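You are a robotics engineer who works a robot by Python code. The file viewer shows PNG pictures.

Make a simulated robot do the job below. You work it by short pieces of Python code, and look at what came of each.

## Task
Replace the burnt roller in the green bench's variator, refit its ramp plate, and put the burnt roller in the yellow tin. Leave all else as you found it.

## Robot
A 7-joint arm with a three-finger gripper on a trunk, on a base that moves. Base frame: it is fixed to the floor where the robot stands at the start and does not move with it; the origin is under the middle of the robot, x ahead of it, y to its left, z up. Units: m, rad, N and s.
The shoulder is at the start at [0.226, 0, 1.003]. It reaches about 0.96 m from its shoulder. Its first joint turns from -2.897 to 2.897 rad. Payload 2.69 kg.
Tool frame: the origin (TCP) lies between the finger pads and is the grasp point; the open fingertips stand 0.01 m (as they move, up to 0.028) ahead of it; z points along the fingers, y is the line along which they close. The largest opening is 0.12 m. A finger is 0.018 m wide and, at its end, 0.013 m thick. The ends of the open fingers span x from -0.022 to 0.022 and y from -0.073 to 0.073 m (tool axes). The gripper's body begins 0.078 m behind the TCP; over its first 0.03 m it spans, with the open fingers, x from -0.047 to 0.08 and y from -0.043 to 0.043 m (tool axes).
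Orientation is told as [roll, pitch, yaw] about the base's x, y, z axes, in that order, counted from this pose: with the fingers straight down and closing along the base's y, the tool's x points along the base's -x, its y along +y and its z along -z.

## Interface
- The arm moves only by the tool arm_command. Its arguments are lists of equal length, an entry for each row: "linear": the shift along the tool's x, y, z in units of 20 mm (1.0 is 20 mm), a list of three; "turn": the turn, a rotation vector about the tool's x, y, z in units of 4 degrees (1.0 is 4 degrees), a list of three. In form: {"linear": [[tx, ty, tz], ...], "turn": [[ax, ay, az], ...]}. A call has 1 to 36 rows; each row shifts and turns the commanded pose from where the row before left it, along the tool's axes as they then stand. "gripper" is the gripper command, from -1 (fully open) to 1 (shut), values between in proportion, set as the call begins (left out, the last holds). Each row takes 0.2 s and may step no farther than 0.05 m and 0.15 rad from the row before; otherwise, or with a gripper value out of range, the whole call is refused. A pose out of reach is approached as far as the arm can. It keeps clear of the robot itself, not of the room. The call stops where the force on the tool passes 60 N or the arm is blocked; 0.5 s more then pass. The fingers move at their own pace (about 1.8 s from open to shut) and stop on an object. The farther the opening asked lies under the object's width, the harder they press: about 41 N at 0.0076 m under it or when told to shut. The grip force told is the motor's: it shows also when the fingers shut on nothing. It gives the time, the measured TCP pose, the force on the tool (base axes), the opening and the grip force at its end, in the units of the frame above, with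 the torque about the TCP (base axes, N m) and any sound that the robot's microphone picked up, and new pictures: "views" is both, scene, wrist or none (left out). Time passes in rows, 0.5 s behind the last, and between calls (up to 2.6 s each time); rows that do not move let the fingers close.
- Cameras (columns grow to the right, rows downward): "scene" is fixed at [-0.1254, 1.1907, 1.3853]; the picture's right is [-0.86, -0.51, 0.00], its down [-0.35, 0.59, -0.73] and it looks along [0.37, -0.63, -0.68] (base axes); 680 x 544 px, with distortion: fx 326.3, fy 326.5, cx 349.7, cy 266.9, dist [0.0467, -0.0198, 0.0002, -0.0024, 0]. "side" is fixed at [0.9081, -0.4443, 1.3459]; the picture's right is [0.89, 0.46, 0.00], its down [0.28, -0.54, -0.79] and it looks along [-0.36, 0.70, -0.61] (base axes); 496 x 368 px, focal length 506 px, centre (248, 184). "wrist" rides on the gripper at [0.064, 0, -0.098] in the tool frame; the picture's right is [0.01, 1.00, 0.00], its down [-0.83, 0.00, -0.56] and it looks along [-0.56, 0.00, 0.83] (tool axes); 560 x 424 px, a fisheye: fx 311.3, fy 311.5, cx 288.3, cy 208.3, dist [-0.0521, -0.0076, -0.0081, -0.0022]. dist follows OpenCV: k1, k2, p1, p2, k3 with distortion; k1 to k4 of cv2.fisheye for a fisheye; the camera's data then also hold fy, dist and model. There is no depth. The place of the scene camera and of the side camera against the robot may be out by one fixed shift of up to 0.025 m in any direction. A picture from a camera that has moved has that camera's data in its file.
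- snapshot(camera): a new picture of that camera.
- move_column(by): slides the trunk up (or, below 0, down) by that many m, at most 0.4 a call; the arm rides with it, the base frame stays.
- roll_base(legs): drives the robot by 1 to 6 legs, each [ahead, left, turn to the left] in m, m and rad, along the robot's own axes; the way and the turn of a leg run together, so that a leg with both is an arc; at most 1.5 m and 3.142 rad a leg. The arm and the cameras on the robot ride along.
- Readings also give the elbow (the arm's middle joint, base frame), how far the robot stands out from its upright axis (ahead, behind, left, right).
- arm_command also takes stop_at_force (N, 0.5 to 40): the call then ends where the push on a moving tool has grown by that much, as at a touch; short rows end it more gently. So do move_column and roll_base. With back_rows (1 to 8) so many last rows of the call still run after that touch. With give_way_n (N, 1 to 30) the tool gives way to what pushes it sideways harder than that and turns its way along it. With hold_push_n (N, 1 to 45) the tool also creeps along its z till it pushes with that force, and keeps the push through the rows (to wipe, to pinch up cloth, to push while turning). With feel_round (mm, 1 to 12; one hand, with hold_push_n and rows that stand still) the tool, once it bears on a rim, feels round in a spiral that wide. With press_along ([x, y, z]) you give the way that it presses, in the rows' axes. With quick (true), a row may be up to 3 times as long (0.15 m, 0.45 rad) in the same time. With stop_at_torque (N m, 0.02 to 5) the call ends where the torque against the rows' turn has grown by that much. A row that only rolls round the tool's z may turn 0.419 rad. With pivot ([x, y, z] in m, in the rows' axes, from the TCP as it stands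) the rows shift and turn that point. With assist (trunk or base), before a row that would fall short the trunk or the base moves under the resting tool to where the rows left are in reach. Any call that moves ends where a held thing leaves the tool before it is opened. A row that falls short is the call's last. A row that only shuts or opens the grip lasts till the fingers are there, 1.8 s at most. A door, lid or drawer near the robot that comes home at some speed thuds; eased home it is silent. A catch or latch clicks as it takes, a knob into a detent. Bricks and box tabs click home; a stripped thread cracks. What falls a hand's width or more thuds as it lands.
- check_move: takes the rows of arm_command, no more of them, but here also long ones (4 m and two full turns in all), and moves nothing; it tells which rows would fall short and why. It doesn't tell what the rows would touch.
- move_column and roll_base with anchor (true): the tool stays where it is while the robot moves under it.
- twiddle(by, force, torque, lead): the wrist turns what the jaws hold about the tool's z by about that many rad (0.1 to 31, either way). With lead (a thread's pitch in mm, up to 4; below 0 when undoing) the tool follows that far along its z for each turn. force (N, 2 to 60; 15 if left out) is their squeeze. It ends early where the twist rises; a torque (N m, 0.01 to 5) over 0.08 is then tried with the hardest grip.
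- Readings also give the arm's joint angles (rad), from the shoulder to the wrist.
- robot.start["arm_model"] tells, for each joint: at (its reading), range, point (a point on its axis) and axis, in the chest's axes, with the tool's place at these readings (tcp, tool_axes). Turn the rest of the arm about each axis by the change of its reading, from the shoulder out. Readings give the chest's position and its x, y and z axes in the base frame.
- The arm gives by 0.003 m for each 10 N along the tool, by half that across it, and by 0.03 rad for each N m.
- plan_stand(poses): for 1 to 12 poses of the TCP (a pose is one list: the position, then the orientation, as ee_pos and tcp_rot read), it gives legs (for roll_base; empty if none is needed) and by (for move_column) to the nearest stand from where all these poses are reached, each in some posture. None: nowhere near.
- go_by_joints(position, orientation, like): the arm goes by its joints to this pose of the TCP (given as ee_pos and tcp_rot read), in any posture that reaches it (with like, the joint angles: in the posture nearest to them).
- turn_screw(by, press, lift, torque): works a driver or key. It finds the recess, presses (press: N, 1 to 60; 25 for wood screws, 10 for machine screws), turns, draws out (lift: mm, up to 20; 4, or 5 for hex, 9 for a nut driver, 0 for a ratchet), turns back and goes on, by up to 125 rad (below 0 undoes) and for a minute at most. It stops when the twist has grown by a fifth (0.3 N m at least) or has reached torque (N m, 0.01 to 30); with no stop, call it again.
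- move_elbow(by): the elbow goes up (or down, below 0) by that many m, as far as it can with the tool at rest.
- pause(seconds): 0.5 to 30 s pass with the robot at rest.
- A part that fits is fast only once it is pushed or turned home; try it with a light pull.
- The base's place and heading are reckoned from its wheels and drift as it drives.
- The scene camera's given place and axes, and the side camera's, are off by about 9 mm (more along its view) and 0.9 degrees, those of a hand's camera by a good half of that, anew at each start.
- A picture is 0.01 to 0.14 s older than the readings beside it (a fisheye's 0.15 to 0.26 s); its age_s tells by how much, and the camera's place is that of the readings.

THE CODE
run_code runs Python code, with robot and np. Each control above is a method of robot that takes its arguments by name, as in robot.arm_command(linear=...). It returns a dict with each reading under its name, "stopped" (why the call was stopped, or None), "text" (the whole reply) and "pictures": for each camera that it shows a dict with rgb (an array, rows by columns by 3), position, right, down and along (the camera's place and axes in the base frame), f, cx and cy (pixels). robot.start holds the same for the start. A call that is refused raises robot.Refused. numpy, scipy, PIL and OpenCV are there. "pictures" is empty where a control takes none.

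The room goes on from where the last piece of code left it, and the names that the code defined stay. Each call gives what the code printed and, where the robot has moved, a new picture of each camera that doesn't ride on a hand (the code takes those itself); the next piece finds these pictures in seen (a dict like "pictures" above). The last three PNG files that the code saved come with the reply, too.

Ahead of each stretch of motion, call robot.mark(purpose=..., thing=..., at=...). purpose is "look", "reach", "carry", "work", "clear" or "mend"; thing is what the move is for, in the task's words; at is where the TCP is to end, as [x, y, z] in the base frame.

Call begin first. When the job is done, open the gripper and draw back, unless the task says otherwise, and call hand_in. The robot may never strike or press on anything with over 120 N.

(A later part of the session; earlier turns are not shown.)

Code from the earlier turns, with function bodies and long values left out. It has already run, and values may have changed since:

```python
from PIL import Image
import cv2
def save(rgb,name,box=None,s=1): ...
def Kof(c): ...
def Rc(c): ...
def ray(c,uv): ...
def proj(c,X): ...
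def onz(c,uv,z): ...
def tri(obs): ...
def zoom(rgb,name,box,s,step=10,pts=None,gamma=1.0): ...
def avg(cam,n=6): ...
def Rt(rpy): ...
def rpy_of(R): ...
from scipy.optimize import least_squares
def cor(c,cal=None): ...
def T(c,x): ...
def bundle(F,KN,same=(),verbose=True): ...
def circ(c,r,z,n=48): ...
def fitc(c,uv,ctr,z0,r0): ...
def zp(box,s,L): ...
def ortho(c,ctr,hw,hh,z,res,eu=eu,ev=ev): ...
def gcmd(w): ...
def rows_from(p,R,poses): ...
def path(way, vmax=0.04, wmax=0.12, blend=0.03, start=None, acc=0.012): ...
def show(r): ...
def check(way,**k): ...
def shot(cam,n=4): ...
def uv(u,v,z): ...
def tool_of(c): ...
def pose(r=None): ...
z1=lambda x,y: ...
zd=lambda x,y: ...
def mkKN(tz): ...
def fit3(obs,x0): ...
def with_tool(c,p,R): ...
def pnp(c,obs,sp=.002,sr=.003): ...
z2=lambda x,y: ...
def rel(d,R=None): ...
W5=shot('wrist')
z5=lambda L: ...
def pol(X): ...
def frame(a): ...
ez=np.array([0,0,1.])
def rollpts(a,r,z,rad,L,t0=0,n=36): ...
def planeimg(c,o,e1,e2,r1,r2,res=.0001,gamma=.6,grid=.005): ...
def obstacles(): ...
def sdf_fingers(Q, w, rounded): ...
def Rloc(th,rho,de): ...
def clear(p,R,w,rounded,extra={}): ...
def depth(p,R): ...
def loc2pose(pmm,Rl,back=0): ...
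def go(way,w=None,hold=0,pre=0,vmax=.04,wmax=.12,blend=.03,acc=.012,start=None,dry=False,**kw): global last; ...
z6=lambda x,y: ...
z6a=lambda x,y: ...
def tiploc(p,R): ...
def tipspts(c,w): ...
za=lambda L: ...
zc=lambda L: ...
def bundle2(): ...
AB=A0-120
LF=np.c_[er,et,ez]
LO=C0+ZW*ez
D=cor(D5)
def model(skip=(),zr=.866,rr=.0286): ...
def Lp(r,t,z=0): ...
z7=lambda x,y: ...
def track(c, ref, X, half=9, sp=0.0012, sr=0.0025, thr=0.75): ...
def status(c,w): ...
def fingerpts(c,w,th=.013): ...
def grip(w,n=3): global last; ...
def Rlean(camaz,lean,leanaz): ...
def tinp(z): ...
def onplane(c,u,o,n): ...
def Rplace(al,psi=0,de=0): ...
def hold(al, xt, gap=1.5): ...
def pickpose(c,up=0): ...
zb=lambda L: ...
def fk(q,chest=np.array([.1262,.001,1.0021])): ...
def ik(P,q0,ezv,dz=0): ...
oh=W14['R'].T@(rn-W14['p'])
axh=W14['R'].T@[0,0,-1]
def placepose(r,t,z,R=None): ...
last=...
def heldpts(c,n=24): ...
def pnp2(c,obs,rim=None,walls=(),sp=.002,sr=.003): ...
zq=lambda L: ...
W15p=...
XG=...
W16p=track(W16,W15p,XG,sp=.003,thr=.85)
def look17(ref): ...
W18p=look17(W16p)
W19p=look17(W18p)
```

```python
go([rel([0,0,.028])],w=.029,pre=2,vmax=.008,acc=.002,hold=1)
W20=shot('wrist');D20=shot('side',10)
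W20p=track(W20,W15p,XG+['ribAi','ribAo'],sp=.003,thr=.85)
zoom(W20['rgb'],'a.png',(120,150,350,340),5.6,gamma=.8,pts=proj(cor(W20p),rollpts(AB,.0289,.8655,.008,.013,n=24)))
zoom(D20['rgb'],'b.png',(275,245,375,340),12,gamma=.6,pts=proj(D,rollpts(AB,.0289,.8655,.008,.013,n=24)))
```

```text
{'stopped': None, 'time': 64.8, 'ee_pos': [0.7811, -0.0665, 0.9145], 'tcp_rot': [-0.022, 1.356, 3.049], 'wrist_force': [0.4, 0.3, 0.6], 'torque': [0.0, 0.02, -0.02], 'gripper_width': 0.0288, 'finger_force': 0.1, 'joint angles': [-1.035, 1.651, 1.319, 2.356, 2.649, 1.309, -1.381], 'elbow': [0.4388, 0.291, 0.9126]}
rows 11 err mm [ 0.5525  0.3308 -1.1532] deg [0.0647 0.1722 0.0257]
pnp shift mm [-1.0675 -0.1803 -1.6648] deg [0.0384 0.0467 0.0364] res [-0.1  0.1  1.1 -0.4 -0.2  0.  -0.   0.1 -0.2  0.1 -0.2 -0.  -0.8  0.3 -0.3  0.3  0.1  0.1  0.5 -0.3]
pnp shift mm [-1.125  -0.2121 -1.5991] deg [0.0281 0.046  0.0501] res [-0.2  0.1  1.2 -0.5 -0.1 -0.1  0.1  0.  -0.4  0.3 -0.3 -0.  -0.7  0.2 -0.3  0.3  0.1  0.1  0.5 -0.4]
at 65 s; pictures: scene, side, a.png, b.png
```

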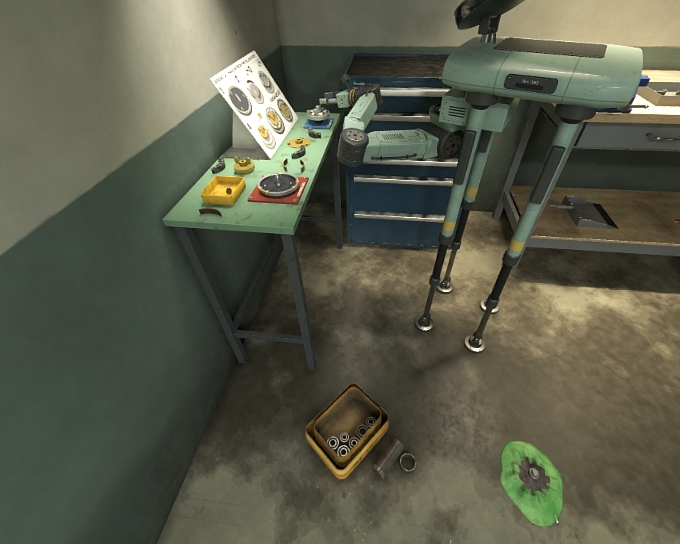

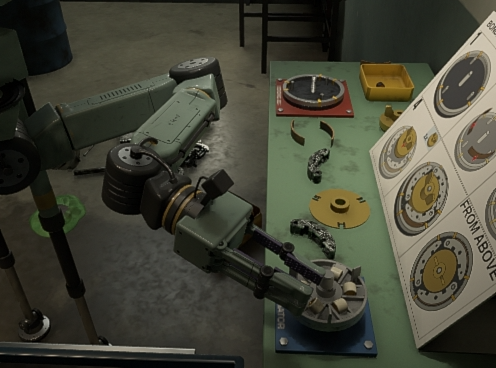

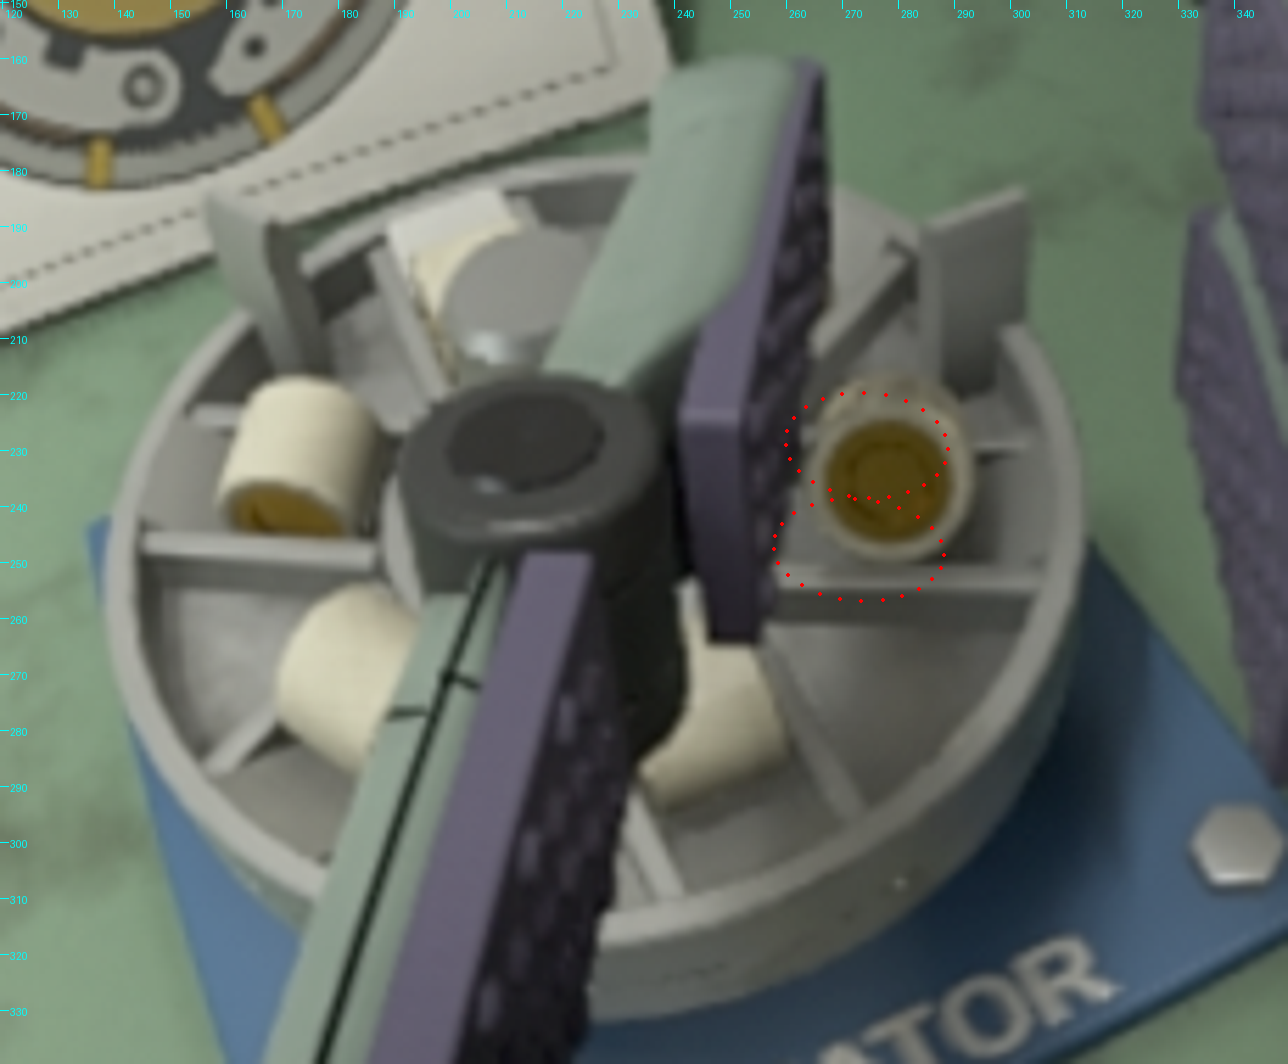

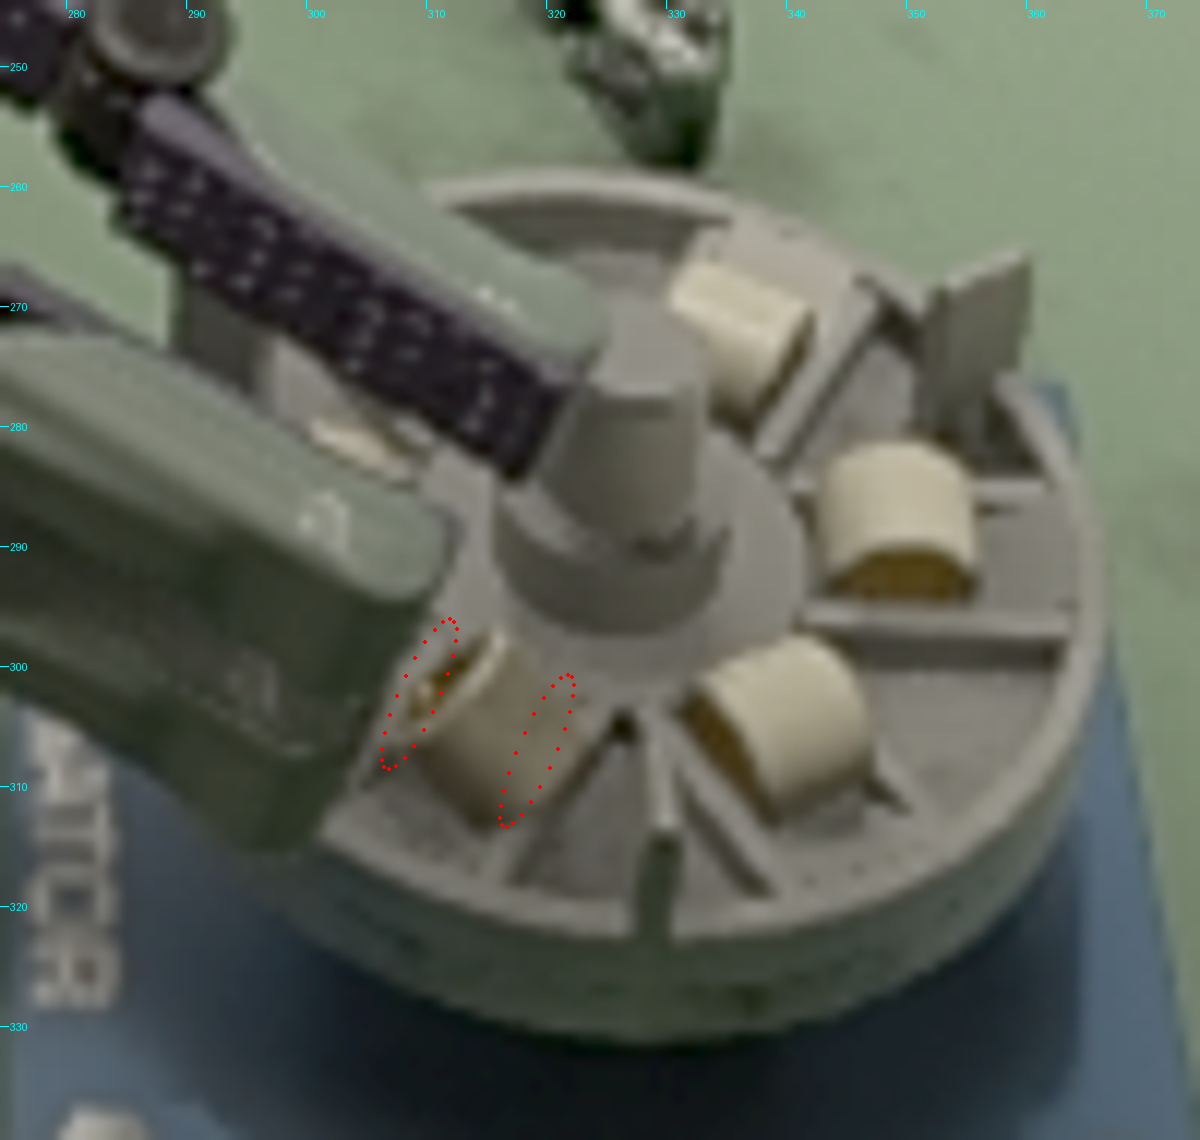

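```python
W20=shot('wrist',8);D20=shot('side',12);S20=shot('scene',10)
W20p=track(W20,W15p,XG+['ribAi','ribAo'],sp=.003,thr=.85)
zoom(W20['rgb'],'a.png',(245,200,315,270),16,gamma=.6)
zoom(D20['rgb'],'b.png',(295,285,335,325),28,gamma=.55)
status(W20p,28.8)
```

```text
pnp shift mm [-1.0675 -0.1803 -1.6648] deg [0.0384 0.0467 0.0364] res [-0.1  0.1  1.1 -0.4 -0.2  0.  -0.   0.1 -0.2  0.1 -0.2 -0.  -0.8  0.3 -0.3  0.3  0.1  0.1  0.5 -0.3]
pnp shift mm [-1.1428 -0.2158 -1.5939] deg [0.0287 0.0452 0.0481] res [-0.2  0.1  1.2 -0.5 -0.1 -0.1  0.1  0.1 -0.4  0.3 -0.3 -0.  -0.7  0.2 -0.4  0.3  0.1  0.1  0.5 -0.4]
tip [42.1959  0.3916 42.4729] [-89.9051   1.5811  77.6768]
{'shaft': 8.32, 'collar': 22.75, 'rim': 21.03, 'wall': 23.74, 'nb+': 32.77, 'nb-': 28.04, 'rib': 26.98, 'rib2': 27.33, 'self': 24.57} [-9 -9]
{'shaft': 9.77, 'collar': 23.28, 'rim': 21.0, 'wall': 23.73, 'nb+': 32.44, 'nb-': 28.04, 'rib': 26.67, 'rib2': 27.44, 'self': 24.47} [-9 -9]
at 65 s; pictures: a.png, b.png
```

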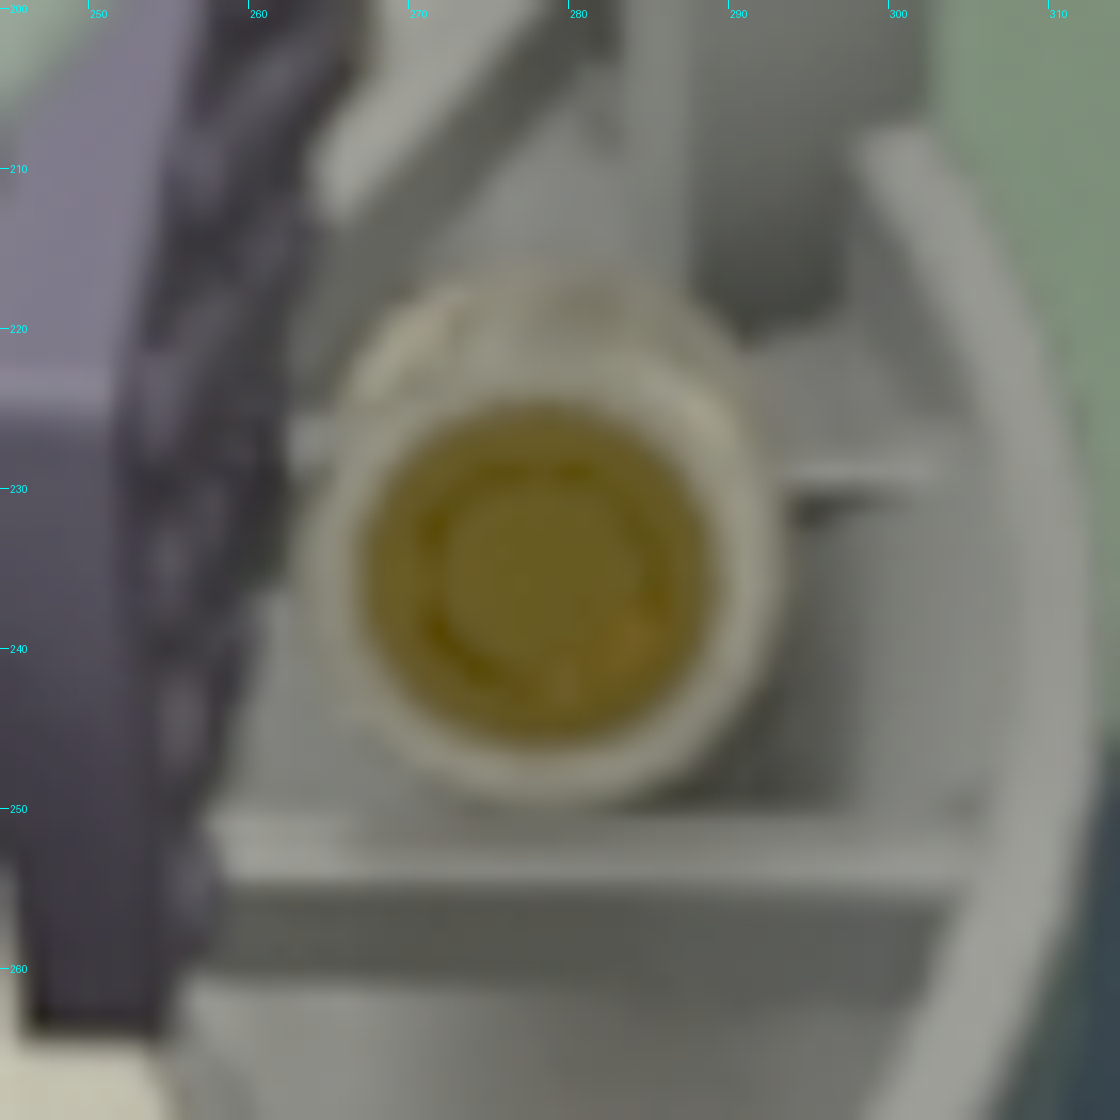

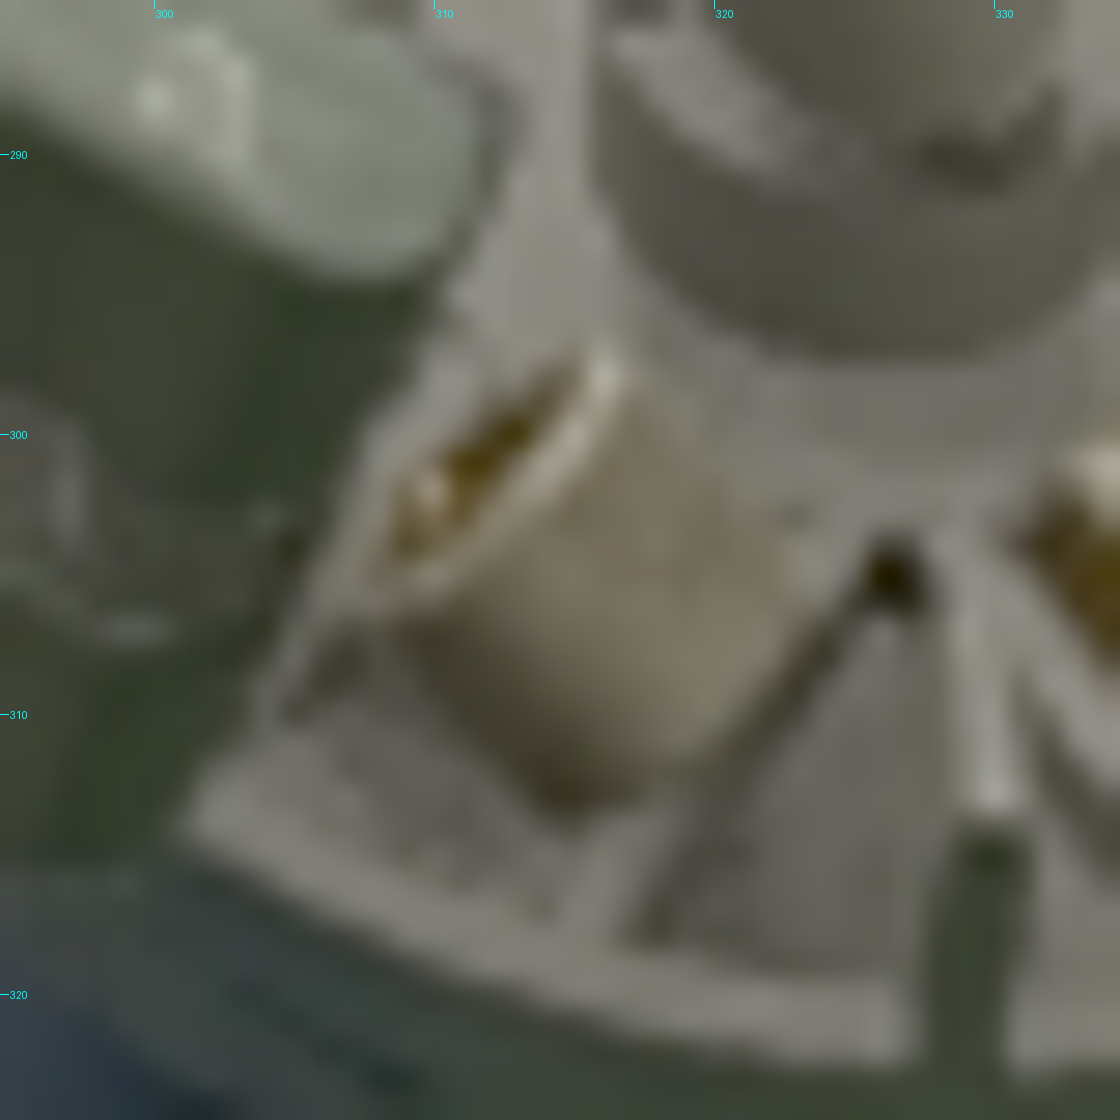

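```python
def cyl(v,n=60):
    c=Lp(*v[:3]); ta,ya=np.radians(v[3:5]); a=LF@np.array([-np.sin(ya)*np.cos(ta),np.cos(ya)*np.cos(ta),-np.sin(ta)])
    x=np.cross(a,ez);x/=np.linalg.norm(x);y=np.cross(x,a); t=np.linspace(0,2*np.pi,n,endpoint=False)[:,None]
    return [c+s*.0065*a+.0078*(np.cos(t)*x+np.sin(t)*y) for s in(-1,1)]
Wc=cor(W20p); zw=lambda L:zp((245,200),16,L); zs=lambda L:zp((295,285),28,L)
def hd(P,U):
    h=cv2.convexHull((P*100).astype(np.float32)); return np.array([cv2.pointPolygonTest(h,(float(u[0]*100),float(u[1]*100)),True)/100 for u in U])
def f(v):
    n,fa=cyl(v)
    return np.r_[2*(proj(Wc,n.mean(0))-zw((538,578))),hd(proj(Wc,n),zw([(545,812),(788,570),(292,580),(540,348)])),hd(proj(Wc,np.vstack([n,fa])),zw([(545,255),(400,308),(700,305)])),
       hd(proj(D,n),zs([(608,340),(355,610),(520,548),(590,460),(470,440)])),hd(proj(D,np.vstack([n,fa])),zs([(560,828),(440,705),(770,665),(700,758),(830,570)]))]
s=least_squares(f,[31,1.5,4,30,0],diff_step=1e-2,x_scale=[1,1,1,5,5],jac=lambda v:np.array([(f(v+e*.05)-f(v-e*.05))/.1 for e in np.eye(5)]).T); print(s.x,s.fun.round(1)); vr=s.x
n,fa=cyl(vr); Q=(np.vstack([n,fa])-LO)@LF*1000
print('low',Q[Q[:,2].argmin()],'high',Q[Q[:,2].argmax()],'near',Q[Q[:,1].argmin()],'far',Q[Q[:,1].argmax()])
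zoom(W20['rgb'],'a.png',(245,200,315,270),12,gamma=.6,pts=proj(Wc,np.vstack(cyl(vr,30))))
zoom(D20['rgb'],'b.png',(295,285,335,325),22,gamma=.55,pts=proj(D,np.vstack(cyl(vr,30))))
```

```text
[31.4651  2.631   3.3809 33.8314  2.3287] [ 0.1  0.1 -0.4 -0.6 -0.4  0.2  0.1  0.1 -0.4 -0.6  0.3 -0.8 -0.7  0.2  0.1  0.2  0.8  0.5 -0.1]
low [31.4222  3.6869 -6.7173] high [31.508   1.5751 13.479 ] near [31.0453 -7.1124  0.5559] far [31.8849 12.3744  6.2058]
at 65 s; pictures: a.png, b.png
```

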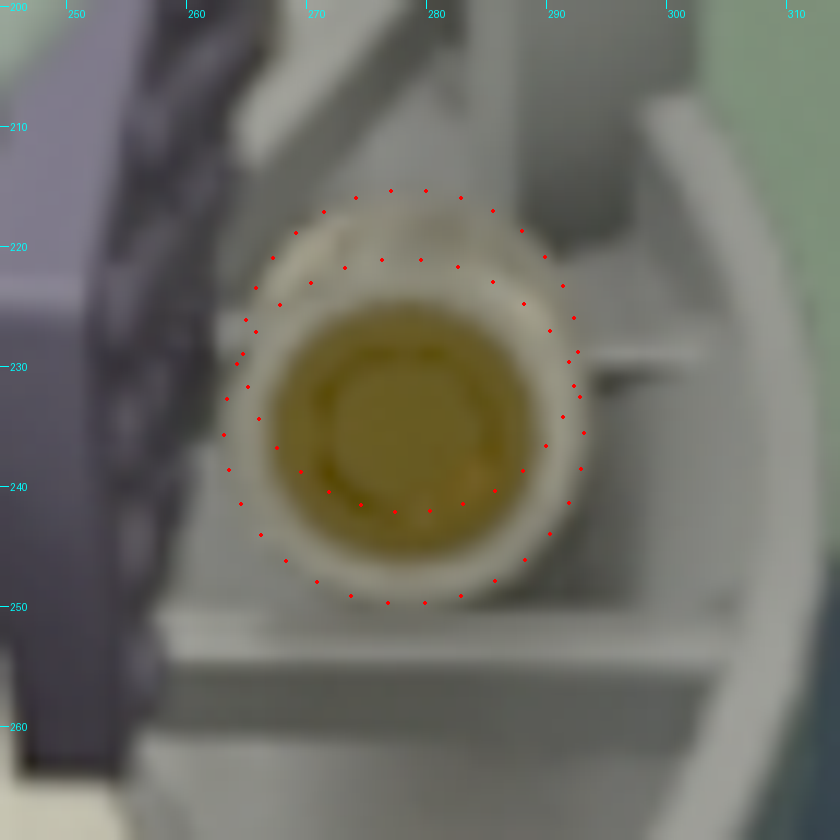

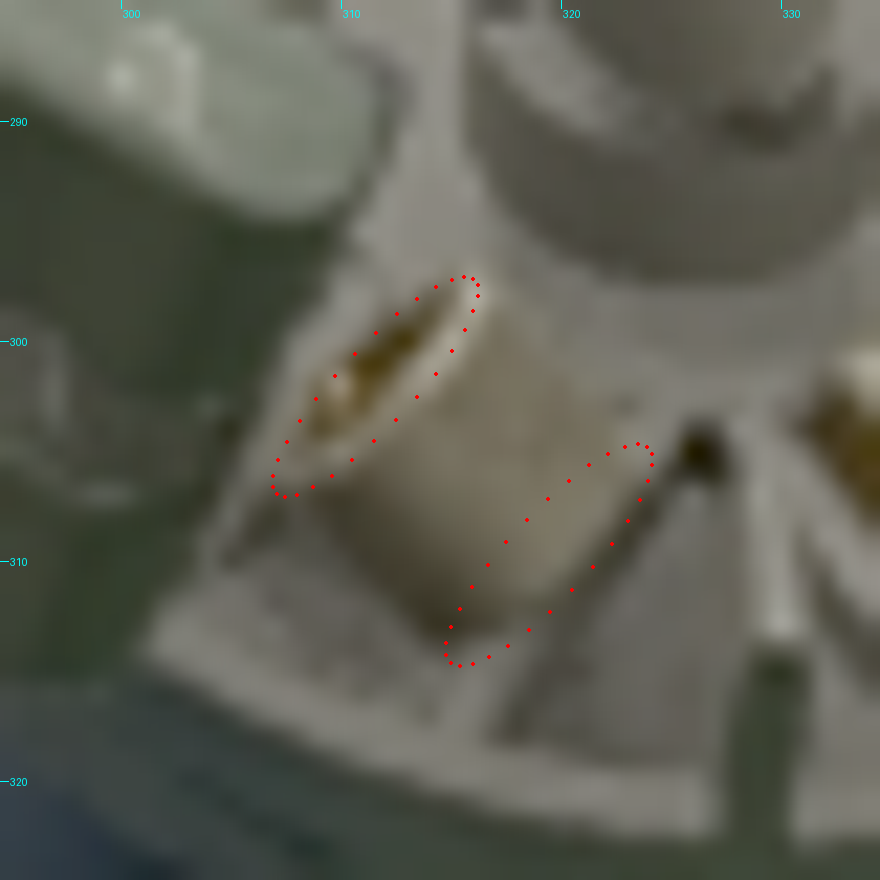

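```python
R=W20p['R']
X=onplane(D,z5([(519,482),(566,400),(300,415),(130,245)]),T(W20p,[0,-.0144,0]),R[:,1]); print('side',(X-W20p['p'])@R*1000)
X=onplane(cor(W20p),zq([(824,62),(832,265)]),T(W20p,[0,-.0144,0]),R[:,1]); print('wrist',(X-W20p['p'])@R*1000)
X=onplane(cor(W5),np.array(z6(667,414)),T(W5,[0,0,.0193]),W5['R'][:,2]); print('hub',(X-W5['p'])@W5['R']*1000)
Image.fromarray(planeimg(cor(D20),T(W20p,[0,-.0144,0]),R[:,2],-R[:,0],(-.03,.045),(-.025,.025),res=.00007,gamma=.45)).save('a.png')
Image.fromarray(planeimg(cor(D20),T(W20p,[.0085,0,0]),R[:,2],R[:,1],(-.03,.045),(-.04,0),res=.00007,gamma=.45)).save('b.png')
```

```text
side [[ -6.1265 -14.4     29.6561]
 [  8.085  -14.4     30.2926]
 [-14.9011 -14.4      7.9545]
 [ -5.9509 -14.4    -13.7634]]
wrist [[ 11.2821 -14.4     23.1011]
 [ -7.4173 -14.4     24.9565]]
hub [ 0.5957  0.6714 19.3   ]
at 65 s; pictures: a.png, b.png
```

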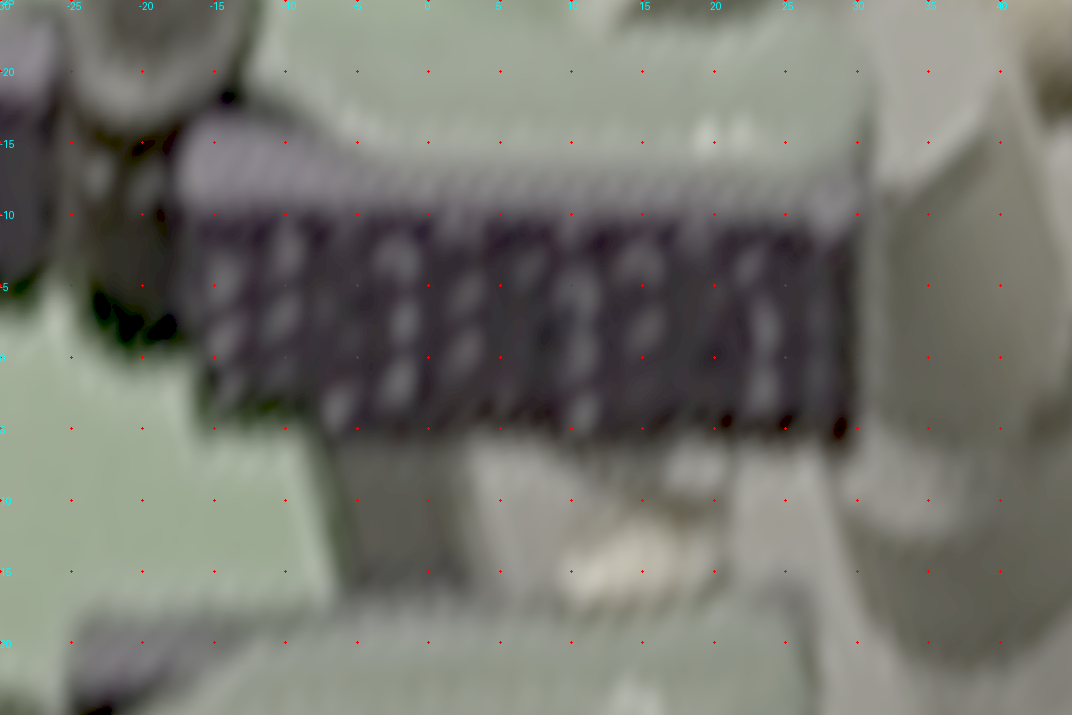

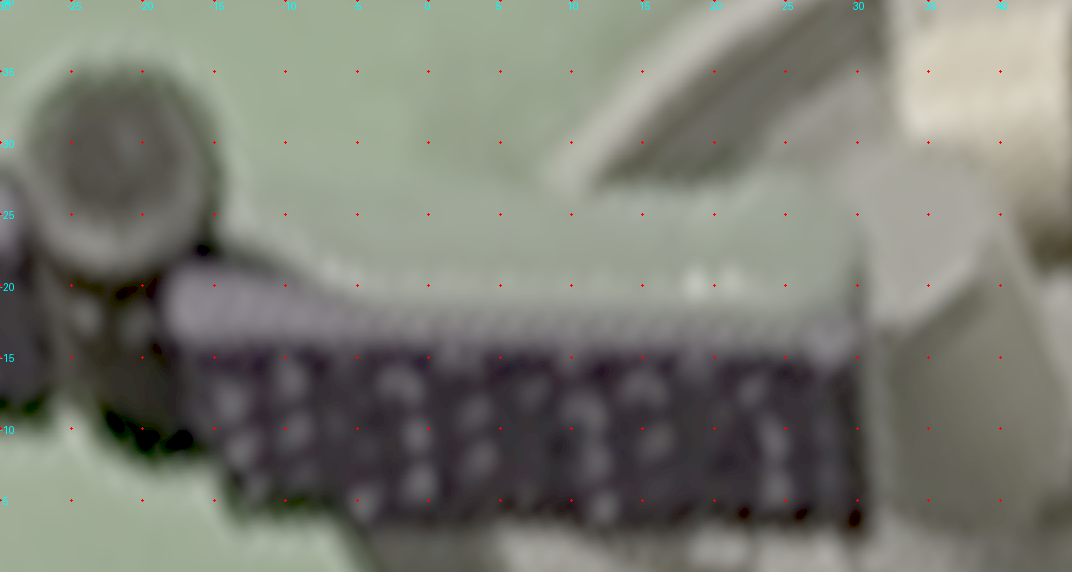

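```python
oc=np.array([-.0085,-.0205,.0302]); RT=W20p['R']
def thumbpose(r,t,z): return Lp(r,t,z)-RT@oc,RT
robot.mark(purpose='mend',thing='new roller',at=thumbpose(35,-5.5,1)[0].tolist())
go([thumbpose(31.5,-11,19),thumbpose(31.5,-10,3.8)],start=(W20p['p'],W20p['R']),vmax=.005,acc=.0025,blend=.005,hold=2,stop_at_force=4)
def look21(ref):
    W=shot('wrist');Dd=shot('side',10)
    Wp=track(W,ref,XG+['ribAi','ribCo','ribCi'],sp=.003,thr=.87)
    print('thumb',LF.T@(T(Wp,oc)-LO)*1000)
    zoom(W['rgb'],'a.png',(220,110,350,240),9,gamma=.7,pts=proj(cor(Wp),rollpts(AB,.0289,.8655,.008,.013,n=24)))
    zoom(Dd['rgb'],'b.png',(280,280,335,335),20,gamma=.55,pts=proj(D,np.vstack([rollpts(AB,.0289,.8655,.008,.013,n=24),T(Wp,oc)])))
    return Wp
W21p=look21(W19p)
```

```text
{'stopped': None, 'time': 67.4, 'ee_pos': [0.7697, -0.0752, 0.8833], 'tcp_rot': [-0.02, 1.358, 3.049], 'wrist_force': [-0.3, -0.2, 0.3], 'torque': [0.0, 0.01, -0.01], 'gripper_width': 0.0288, 'finger_force': 0.0, 'joint angles': [-1.023, 1.623, 1.393, 2.405, 2.737, 1.346, -1.433], 'elbow': [0.4435, 0.2867, 0.9004]}
  > mean force: [0.63, 0.27, -0.18]
rows 12 err mm [0.8363 0.9654 1.5625] deg [ 0.0112 -0.1097  0.0585]
pnp shift mm [-0.2984 -1.0658 -1.9303] deg [ 0.131  0.433 -0.344] res [-0.6 -0.6 -0.7 -0.4 -0.6 -0.6 -0.7 -0.1  3.5  2.7 -0.5 -1.5  0.1  1.7]
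pnp shift mm [-0.3675 -1.1559 -1.7899] deg [ 0.1318  0.4332 -0.3303] res [-0.5 -0.4 -0.7 -0.4 -0.3 -0.4 -0.5 -0.4 -0.6 -0.3  3.5  2.8 -0.5 -1.4  0.1  1.7]
thumb [31.7431 -9.4999  3.4542]
at 67 s; pictures: scene, side, a.png, b.png
```

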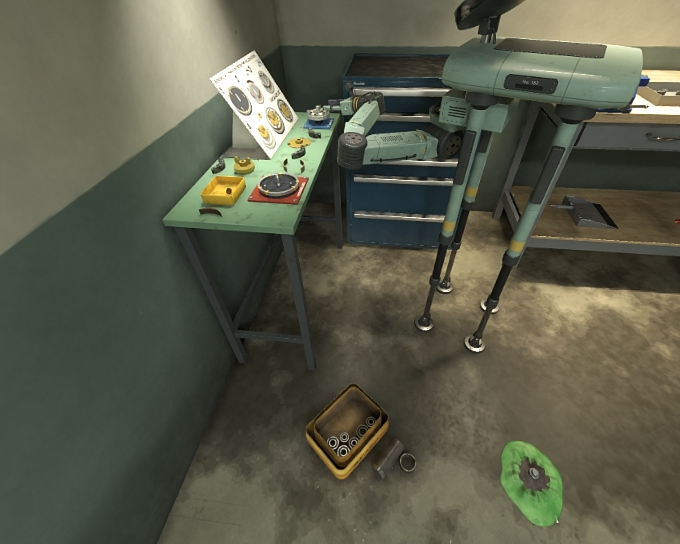

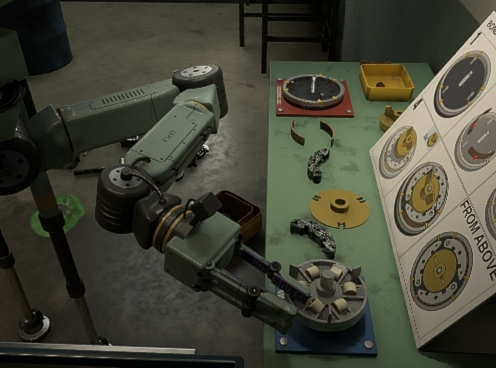

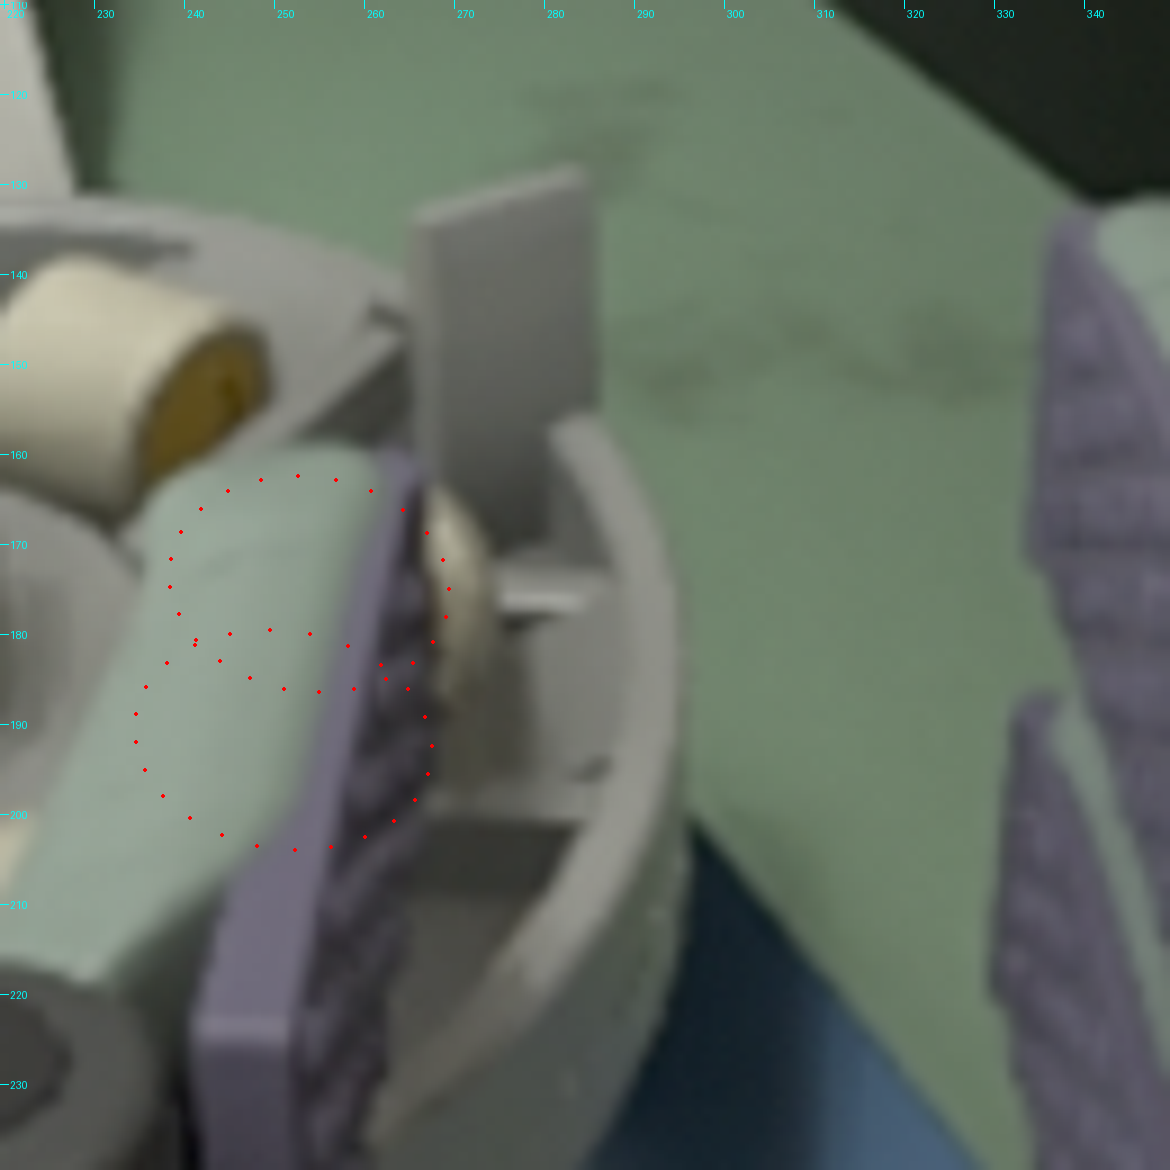

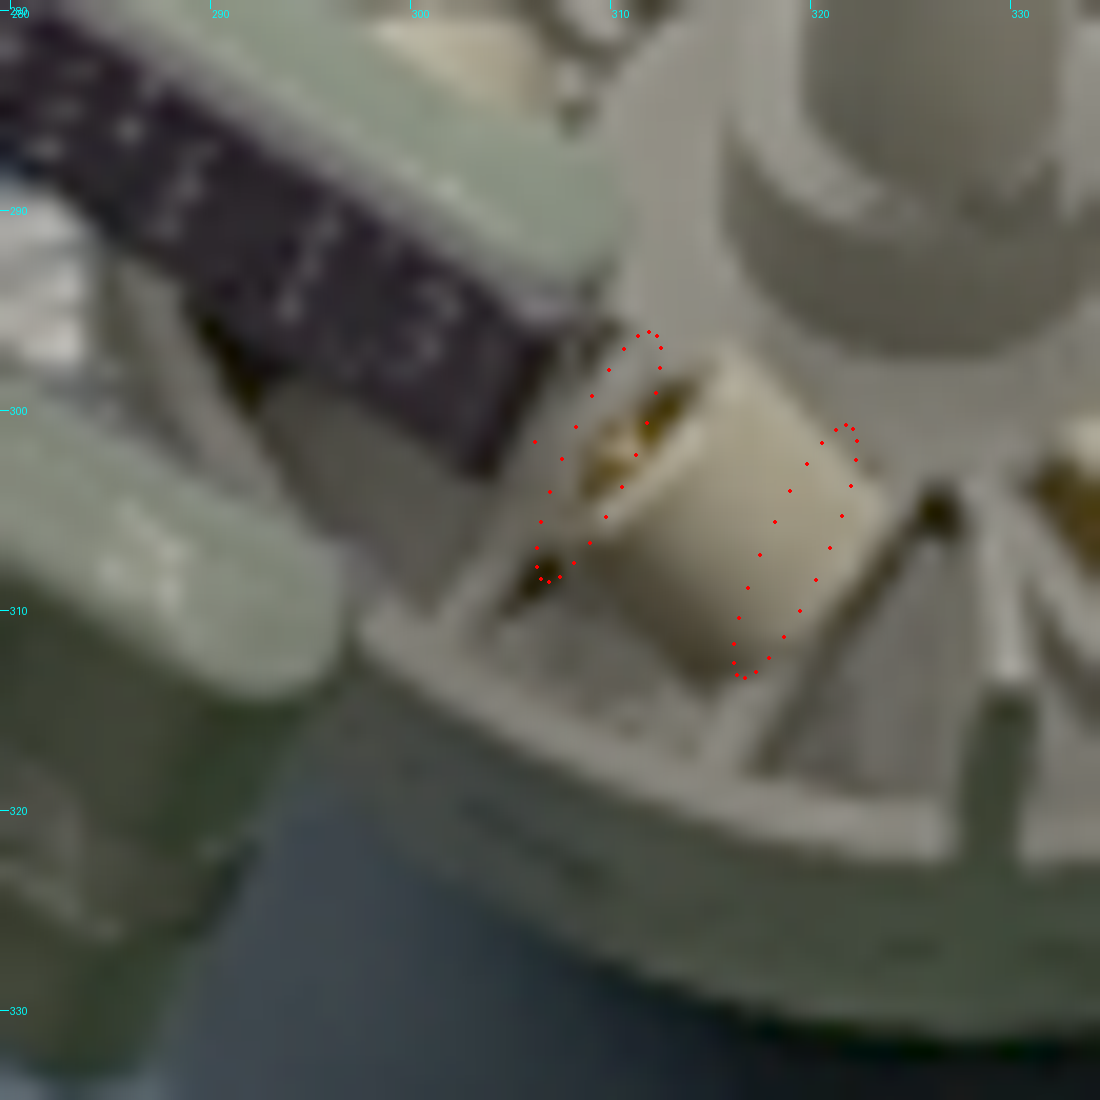

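```python
RT=W21p['R']
go([thumbpose(31.7,-5.5,2.8),thumbpose(35.5,-5.3,.6)],start=(W21p['p'],W21p['R']),vmax=.001,acc=.002,blend=0,hold=2,stop_at_force=7)
W22p=look21(W21p)
```

```text
{'stopped': None, 'time': 69.8, 'ee_pos': [0.7735, -0.0789, 0.8821], 'tcp_rot': [-0.019, 1.359, 3.049], 'wrist_force': [-0.2, 0.0, -0.6], 'torque': [-0.01, 0.0, -0.01], 'gripper_width': 0.0288, 'finger_force': 0.0, 'joint angles': [-1.004, 1.618, 1.401, 2.393, 2.747, 1.353, -1.435], 'elbow': [0.4495, 0.2836, 0.9006]}
  > mean force: [-1.16, -0.38, 0.64]
rows 11 err mm [1.6373 2.1669 3.1065] deg [-0.1344 -0.4068  0.4395]
pnp shift mm [-1.782  -2.5092 -3.6128] deg [ 0.0732  0.2676 -0.4457] res [-0.2 -0.2 -0.   0.1  0.9 -1.1 -0.4  0.  -0.2 -0.1  2.9  0.5  0.  -0.5  0.3  0.8 -0.5  0.7 -0.8 -0.2 -0.5  0.4 -0.6  0.5]
pnp shift mm [-1.9088 -2.5921 -3.3311] deg [ 0.0362  0.2489 -0.3683] res [-2.3 -0.1 -0.  -0.3  0.1  0.4  0.8 -0.6 -0.3 -0.  -0.  -0.2  3.5  0.4  0.4 -0.4  0.6  0.7 -0.5  0.4 -0.4 -0.5 -0.5  0.4 -0.5  0.6]
thumb [35.9376 -5.5111  0.4239]
at 70 s; pictures: scene, side, a.png, b.png
```

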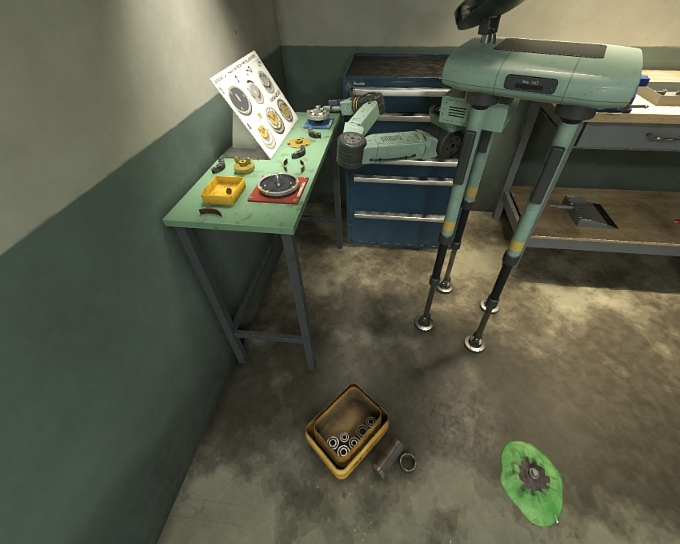

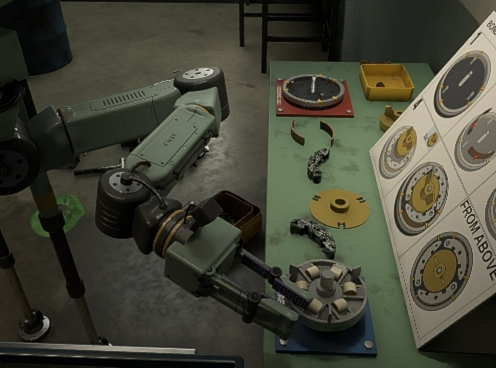

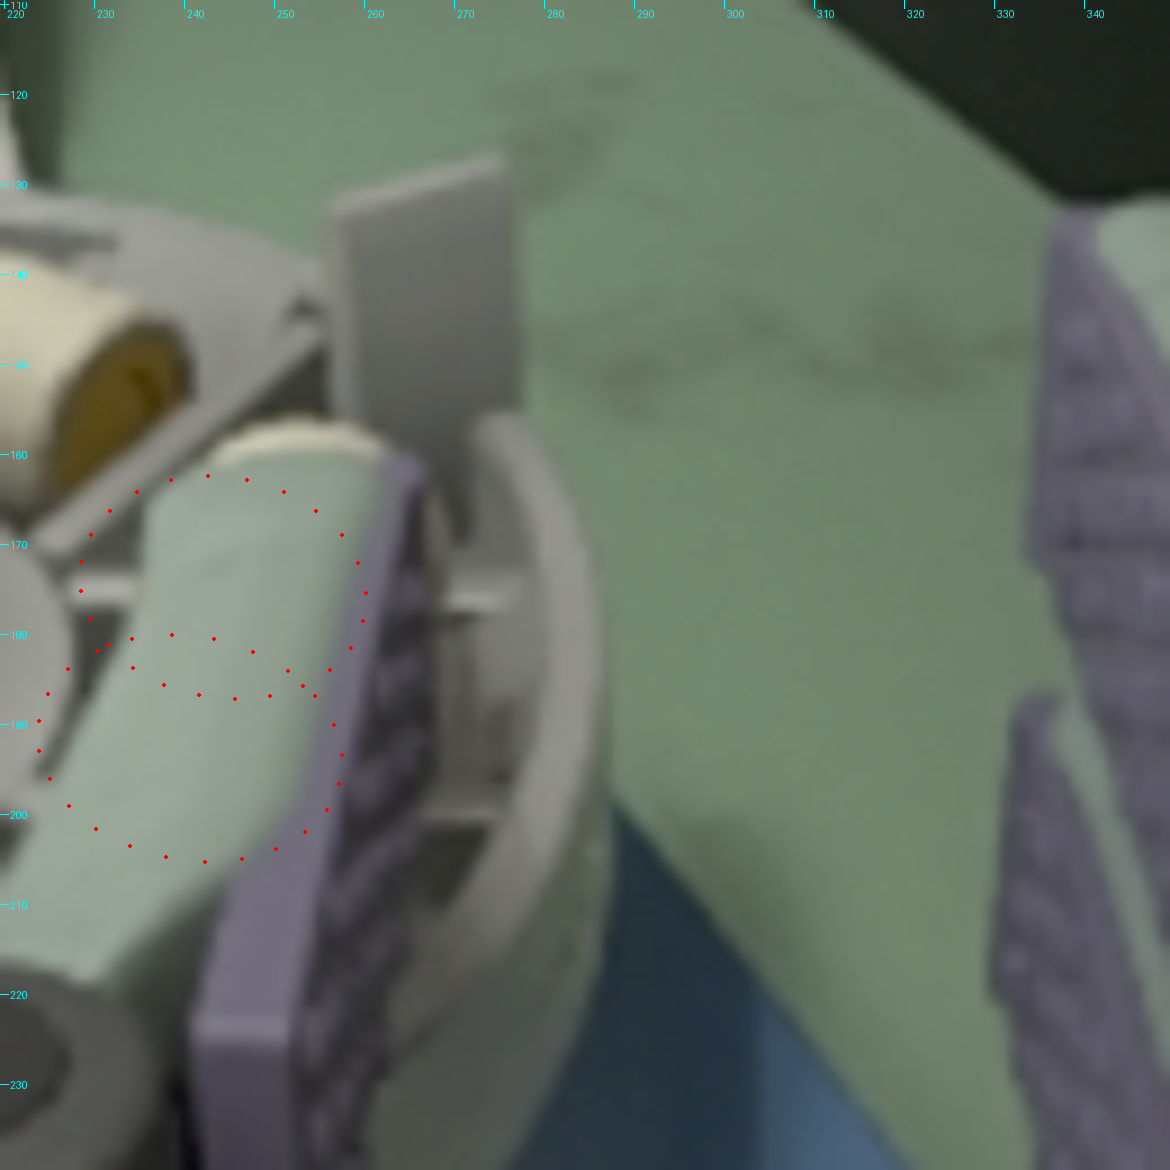

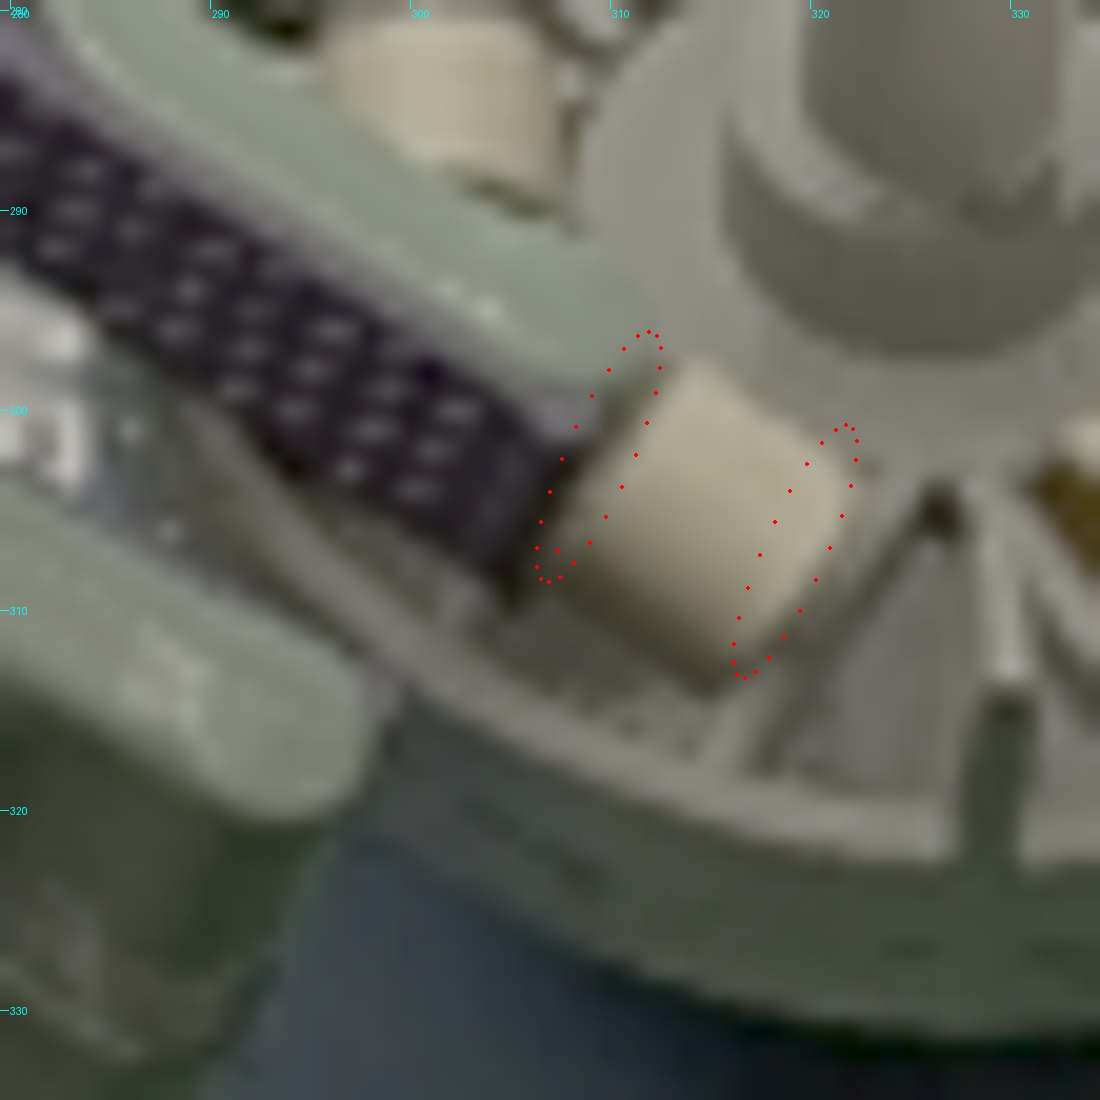

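```python
robot.mark(purpose='clear',thing='new roller',at=(pose()[0]+LF@[0,-.008,.015]).tolist())
go([rel(LF@[0,-.005,.0007]),rel(LF@[0,-.008,.015])],vmax=.006,acc=.0015,blend=.002,hold=2)
W23p=look21(W21p)
```

```text
{'stopped': None, 'time': 71.9, 'ee_pos': [0.7645, -0.0789, 0.8978], 'tcp_rot': [-0.019, 1.359, 3.049], 'wrist_force': [-0.3, 0.2, -0.2], 'torque': [0.0, 0.0, 0.02], 'gripper_width': 0.0288, 'finger_force': 0.1, 'joint angles': [-1.014, 1.642, 1.358, 2.409, 2.698, 1.365, -1.429], 'elbow': [0.4442, 0.2889, 0.913]}
  > mean force: [-0.32, -0.4, -0.32]
rows 10 err mm [ 0.0173 -1.2951  0.0846] deg [-0.1034  0.0178 -0.1697]
pnp shift mm [-2.4956 -1.001  -2.6476] deg [ 0.1769 -0.3251 -0.2103] res [ 0.3  0.1  0.2  0.   0.1  0.2  0.1 -0.1 -0.1 -0.5  0.6 -3.1  0.1  1.1 -0.1 -2.  -0.7 -0.3  0.2  0.2 -0.2  0.9  0.1  1.  -0.8  1.4]
pnp shift mm [-2.5034 -1.0356 -2.5452] deg [ 0.1883 -0.3265 -0.1949] res [ 0.3  0.3  0.3  0.1  0.2 -0.1 -0.2 -0.5  0.5 -2.9  0.3  1.1 -0.3 -2.2 -0.8 -0.4  0.4  0.4 -0.2  0.7  0.1  1.  -0.8  1.5]
thumb [ 35.7077 -13.973   16.5937]
at 72 s; pictures: scene, side, a.png, b.png
```

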